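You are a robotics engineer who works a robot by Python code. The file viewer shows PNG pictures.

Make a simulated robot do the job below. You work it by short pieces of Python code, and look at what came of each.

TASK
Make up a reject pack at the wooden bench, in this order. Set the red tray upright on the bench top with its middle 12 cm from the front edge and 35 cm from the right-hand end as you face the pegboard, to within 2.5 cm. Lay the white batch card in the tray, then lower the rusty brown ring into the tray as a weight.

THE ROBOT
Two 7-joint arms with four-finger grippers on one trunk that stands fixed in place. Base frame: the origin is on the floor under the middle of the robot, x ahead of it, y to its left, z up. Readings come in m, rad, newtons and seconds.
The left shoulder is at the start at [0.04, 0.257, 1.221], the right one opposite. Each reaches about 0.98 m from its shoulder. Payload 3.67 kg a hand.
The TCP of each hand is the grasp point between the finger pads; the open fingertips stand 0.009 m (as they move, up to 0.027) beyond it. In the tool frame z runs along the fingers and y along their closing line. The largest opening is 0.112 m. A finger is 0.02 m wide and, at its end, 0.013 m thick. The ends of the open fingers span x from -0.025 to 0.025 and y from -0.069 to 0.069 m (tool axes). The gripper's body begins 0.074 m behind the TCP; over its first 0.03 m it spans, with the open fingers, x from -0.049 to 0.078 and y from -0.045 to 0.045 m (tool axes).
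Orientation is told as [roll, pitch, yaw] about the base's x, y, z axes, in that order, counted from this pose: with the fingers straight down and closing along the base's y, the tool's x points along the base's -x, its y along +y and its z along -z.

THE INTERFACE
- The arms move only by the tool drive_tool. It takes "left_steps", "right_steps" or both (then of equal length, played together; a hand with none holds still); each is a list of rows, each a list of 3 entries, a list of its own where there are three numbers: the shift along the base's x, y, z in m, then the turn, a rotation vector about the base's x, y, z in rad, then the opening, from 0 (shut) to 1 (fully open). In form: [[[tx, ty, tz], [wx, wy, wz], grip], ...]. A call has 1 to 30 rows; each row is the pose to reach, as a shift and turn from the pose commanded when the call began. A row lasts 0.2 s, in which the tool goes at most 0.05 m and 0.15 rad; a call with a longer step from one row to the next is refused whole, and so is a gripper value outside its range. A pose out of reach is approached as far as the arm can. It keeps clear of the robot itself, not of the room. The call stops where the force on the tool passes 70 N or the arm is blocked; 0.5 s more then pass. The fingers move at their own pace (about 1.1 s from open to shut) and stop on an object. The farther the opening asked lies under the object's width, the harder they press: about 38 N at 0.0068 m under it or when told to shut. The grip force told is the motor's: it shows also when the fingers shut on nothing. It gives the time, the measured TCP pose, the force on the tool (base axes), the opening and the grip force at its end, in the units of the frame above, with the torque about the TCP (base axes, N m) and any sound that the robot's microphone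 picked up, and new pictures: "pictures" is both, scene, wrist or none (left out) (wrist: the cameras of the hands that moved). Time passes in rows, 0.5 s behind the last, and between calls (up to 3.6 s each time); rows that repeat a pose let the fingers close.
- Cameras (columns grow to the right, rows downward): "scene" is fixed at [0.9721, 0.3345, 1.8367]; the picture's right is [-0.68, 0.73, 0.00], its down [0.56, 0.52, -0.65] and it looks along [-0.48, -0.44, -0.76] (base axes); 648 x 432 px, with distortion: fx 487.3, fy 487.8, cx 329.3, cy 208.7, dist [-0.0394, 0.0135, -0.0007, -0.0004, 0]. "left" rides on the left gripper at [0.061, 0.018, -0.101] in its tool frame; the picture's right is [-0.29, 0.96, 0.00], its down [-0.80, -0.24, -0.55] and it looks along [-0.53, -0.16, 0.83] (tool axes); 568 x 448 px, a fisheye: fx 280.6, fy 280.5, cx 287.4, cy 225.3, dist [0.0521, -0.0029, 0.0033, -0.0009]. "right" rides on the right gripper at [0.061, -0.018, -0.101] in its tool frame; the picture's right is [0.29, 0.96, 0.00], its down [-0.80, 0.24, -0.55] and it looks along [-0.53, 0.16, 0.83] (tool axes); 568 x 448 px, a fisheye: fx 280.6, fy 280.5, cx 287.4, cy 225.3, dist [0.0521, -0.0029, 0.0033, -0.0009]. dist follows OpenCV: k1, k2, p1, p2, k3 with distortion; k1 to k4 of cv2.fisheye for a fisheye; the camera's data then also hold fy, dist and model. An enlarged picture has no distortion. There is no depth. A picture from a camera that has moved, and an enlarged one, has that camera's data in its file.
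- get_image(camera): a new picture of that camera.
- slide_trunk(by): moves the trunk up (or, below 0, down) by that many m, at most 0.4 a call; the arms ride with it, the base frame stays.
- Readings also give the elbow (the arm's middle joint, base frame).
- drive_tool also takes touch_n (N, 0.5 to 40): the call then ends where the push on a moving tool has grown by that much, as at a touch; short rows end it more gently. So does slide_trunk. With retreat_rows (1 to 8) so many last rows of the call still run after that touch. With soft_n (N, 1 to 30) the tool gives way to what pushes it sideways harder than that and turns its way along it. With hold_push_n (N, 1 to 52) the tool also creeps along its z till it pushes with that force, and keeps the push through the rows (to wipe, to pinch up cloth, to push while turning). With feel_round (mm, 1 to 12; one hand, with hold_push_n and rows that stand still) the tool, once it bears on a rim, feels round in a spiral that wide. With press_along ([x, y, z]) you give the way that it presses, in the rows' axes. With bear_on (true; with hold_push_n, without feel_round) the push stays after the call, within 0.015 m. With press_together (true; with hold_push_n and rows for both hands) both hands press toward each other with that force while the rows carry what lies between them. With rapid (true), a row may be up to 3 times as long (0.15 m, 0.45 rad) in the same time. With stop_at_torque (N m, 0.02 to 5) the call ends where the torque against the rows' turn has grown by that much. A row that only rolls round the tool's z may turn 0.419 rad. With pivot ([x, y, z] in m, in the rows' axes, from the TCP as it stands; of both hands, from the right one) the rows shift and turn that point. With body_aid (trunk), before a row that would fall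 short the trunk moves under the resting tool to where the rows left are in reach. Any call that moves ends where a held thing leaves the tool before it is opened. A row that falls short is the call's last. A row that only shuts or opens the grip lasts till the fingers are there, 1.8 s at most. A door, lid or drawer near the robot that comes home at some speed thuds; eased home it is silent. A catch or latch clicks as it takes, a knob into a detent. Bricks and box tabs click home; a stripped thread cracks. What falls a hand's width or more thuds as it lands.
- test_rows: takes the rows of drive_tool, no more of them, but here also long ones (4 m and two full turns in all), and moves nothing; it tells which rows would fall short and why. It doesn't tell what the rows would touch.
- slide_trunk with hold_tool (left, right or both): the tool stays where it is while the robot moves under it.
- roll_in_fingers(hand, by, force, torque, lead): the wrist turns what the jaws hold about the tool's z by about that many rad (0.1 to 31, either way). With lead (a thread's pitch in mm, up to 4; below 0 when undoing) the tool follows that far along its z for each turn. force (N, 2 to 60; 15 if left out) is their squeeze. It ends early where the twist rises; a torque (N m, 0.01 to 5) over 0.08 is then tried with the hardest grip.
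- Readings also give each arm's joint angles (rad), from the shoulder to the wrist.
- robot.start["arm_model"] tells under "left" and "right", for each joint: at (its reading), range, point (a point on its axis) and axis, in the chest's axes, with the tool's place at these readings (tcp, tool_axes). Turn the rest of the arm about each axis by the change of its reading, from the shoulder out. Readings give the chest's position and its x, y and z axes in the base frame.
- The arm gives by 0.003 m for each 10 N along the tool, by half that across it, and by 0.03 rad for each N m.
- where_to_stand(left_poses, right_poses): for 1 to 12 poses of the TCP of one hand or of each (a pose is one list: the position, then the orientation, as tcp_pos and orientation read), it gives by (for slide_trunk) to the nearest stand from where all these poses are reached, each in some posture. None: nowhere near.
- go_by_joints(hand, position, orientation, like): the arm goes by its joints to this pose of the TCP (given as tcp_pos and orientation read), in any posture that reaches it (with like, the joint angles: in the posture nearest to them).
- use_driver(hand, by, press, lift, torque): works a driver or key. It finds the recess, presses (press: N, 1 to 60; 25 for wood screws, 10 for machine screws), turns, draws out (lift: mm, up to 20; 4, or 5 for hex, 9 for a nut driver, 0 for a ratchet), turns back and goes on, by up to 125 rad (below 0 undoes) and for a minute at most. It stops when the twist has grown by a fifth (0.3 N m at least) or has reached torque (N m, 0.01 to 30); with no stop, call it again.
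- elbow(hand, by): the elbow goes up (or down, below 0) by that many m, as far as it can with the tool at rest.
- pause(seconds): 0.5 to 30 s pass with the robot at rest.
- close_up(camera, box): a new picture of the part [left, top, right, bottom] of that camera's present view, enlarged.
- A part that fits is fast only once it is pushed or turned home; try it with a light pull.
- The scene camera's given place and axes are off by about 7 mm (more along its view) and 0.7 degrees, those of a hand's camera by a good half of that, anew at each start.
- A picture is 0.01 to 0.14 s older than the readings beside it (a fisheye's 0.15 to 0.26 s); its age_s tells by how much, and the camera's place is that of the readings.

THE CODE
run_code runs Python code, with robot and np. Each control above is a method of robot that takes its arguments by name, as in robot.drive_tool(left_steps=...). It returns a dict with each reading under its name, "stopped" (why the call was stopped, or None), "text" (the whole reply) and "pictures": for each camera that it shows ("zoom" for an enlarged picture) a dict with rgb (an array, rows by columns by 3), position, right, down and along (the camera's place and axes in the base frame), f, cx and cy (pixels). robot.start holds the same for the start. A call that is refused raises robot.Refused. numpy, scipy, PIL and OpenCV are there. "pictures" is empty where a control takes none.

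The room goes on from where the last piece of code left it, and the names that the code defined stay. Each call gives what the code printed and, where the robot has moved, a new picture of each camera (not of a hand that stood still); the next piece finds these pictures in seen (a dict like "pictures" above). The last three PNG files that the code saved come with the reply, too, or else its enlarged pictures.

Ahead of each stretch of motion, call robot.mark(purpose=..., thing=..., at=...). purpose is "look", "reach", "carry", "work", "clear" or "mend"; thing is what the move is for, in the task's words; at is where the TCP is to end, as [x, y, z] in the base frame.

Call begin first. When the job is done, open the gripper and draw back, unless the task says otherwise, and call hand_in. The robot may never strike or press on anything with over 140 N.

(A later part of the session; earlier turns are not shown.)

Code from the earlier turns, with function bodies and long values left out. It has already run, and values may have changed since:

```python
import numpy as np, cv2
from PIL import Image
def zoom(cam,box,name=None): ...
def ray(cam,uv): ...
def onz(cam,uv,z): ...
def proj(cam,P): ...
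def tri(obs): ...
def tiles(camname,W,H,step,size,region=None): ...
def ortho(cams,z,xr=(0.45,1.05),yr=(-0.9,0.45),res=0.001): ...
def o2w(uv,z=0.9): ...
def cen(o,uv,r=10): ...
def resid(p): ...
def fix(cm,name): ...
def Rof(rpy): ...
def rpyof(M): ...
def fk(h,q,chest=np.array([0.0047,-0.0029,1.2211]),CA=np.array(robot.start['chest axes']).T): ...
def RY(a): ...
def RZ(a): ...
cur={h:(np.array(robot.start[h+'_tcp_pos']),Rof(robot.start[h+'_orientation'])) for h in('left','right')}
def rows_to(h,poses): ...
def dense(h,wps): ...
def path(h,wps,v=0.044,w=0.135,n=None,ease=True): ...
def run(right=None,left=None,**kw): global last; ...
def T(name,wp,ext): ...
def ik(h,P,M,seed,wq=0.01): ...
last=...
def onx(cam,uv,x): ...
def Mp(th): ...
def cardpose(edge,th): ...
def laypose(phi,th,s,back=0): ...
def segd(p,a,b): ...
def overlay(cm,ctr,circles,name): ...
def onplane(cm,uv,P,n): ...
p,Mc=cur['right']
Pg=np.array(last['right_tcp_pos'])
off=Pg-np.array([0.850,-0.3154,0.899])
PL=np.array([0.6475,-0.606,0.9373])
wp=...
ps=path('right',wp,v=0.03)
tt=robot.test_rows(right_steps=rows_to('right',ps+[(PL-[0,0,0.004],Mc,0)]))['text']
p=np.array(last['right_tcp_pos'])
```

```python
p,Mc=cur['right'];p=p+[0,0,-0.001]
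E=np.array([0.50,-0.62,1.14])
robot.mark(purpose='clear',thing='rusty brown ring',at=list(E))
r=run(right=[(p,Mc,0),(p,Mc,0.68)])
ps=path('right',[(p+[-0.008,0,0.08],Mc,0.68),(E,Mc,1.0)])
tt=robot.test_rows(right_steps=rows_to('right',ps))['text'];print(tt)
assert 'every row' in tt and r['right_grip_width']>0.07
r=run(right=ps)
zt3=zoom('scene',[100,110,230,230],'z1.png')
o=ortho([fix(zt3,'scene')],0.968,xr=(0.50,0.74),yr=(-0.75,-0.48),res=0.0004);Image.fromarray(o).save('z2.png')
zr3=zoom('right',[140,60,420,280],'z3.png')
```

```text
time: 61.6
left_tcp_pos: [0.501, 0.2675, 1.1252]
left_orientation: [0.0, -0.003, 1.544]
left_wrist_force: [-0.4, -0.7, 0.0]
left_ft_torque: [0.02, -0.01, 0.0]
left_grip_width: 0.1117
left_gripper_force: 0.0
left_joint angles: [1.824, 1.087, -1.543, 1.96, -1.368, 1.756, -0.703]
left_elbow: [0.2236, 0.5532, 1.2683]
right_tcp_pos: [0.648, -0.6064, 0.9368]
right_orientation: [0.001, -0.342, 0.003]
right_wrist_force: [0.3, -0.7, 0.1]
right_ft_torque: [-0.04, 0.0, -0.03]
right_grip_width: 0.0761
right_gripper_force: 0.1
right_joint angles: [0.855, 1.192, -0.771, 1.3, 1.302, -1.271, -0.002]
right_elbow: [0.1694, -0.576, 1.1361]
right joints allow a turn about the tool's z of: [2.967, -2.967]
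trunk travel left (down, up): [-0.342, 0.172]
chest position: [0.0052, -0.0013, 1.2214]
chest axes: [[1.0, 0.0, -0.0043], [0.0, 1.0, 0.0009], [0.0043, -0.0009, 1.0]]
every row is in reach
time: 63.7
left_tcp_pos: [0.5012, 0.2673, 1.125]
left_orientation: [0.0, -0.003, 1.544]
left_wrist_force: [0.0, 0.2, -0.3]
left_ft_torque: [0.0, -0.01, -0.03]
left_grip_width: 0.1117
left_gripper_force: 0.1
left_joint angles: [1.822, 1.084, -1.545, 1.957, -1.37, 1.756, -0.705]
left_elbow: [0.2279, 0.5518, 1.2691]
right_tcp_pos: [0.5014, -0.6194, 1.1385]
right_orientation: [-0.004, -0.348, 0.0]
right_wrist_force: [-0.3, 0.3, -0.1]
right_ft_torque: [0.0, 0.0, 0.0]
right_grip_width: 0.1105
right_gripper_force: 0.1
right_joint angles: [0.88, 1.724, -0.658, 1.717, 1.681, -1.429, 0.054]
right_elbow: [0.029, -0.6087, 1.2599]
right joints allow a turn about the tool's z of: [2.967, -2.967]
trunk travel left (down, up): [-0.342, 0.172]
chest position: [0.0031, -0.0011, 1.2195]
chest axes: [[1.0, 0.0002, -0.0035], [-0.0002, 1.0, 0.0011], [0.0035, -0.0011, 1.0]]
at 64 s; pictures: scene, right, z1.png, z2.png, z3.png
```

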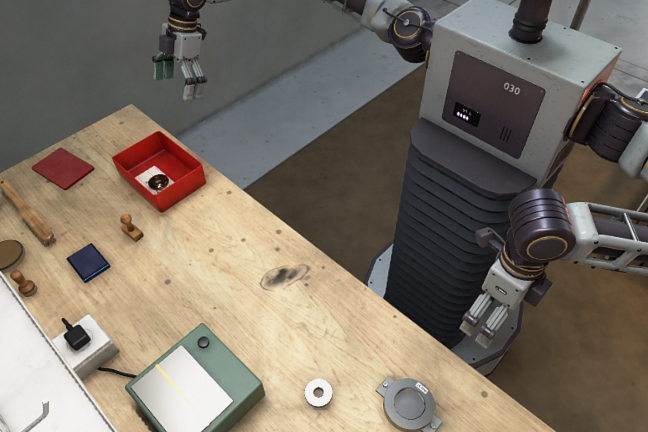

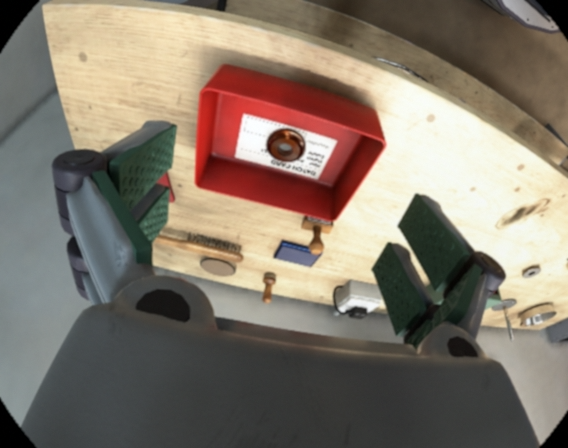

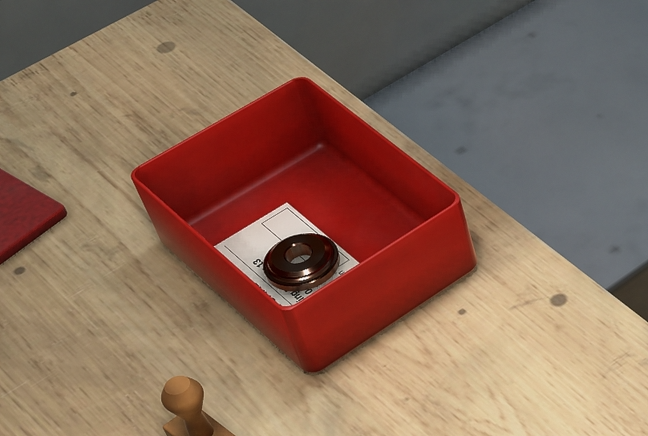

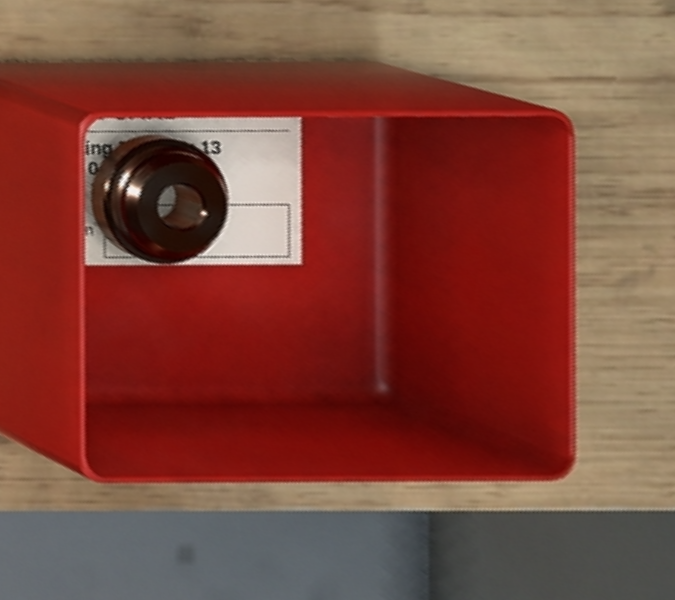

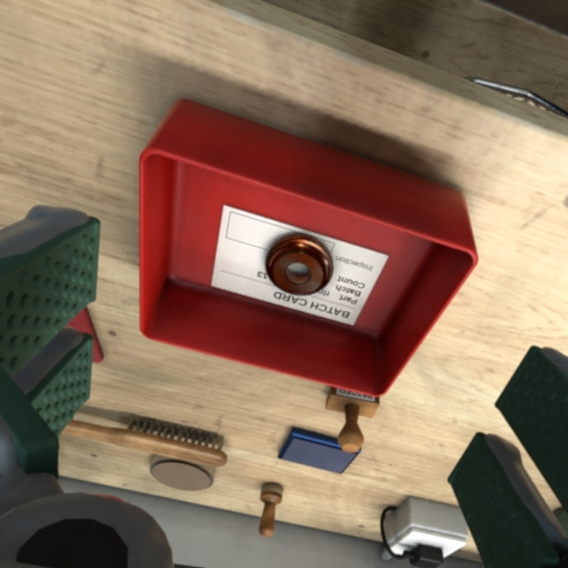

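```python
Q=np.array([tri([(fix(zt3,'scene'),a_),(fix(zr3,'right'),b_)])[0] for a_,b_ in [((303,77),(143,151)),((459,196),(476,255)),((290,309),(382,393)),((131,174),(142,334))]])
rf=fix(seen['right'],'right');e=np.array([onz(rf,uv,0.899) for uv in [(45,5),(54,70),(70,135)]])
print(Q,Q.mean(0),e)
print('from front',Q.mean(0)[0]-0.4975,'from right end',Q.mean(0)[1]-e[:,1].mean())
```

```text
[[ 0.5504 -0.7069  0.9682]
 [ 0.5491 -0.5157  0.9694]
 [ 0.6903 -0.5134  0.967 ]
 [ 0.6938 -0.7077  0.9667]] [ 0.6209 -0.6109  0.9678] [[ 0.5006 -0.9565  0.899 ]
 [ 0.5966 -0.9612  0.899 ]
 [ 0.7187 -0.9639  0.899 ]]
from front 0.12341872553281302 from right end 0.3495884650124733
at 64 s; pictures: none, as the robot has not moved
```

Request:
hand_in()

```text
Handed in.
```

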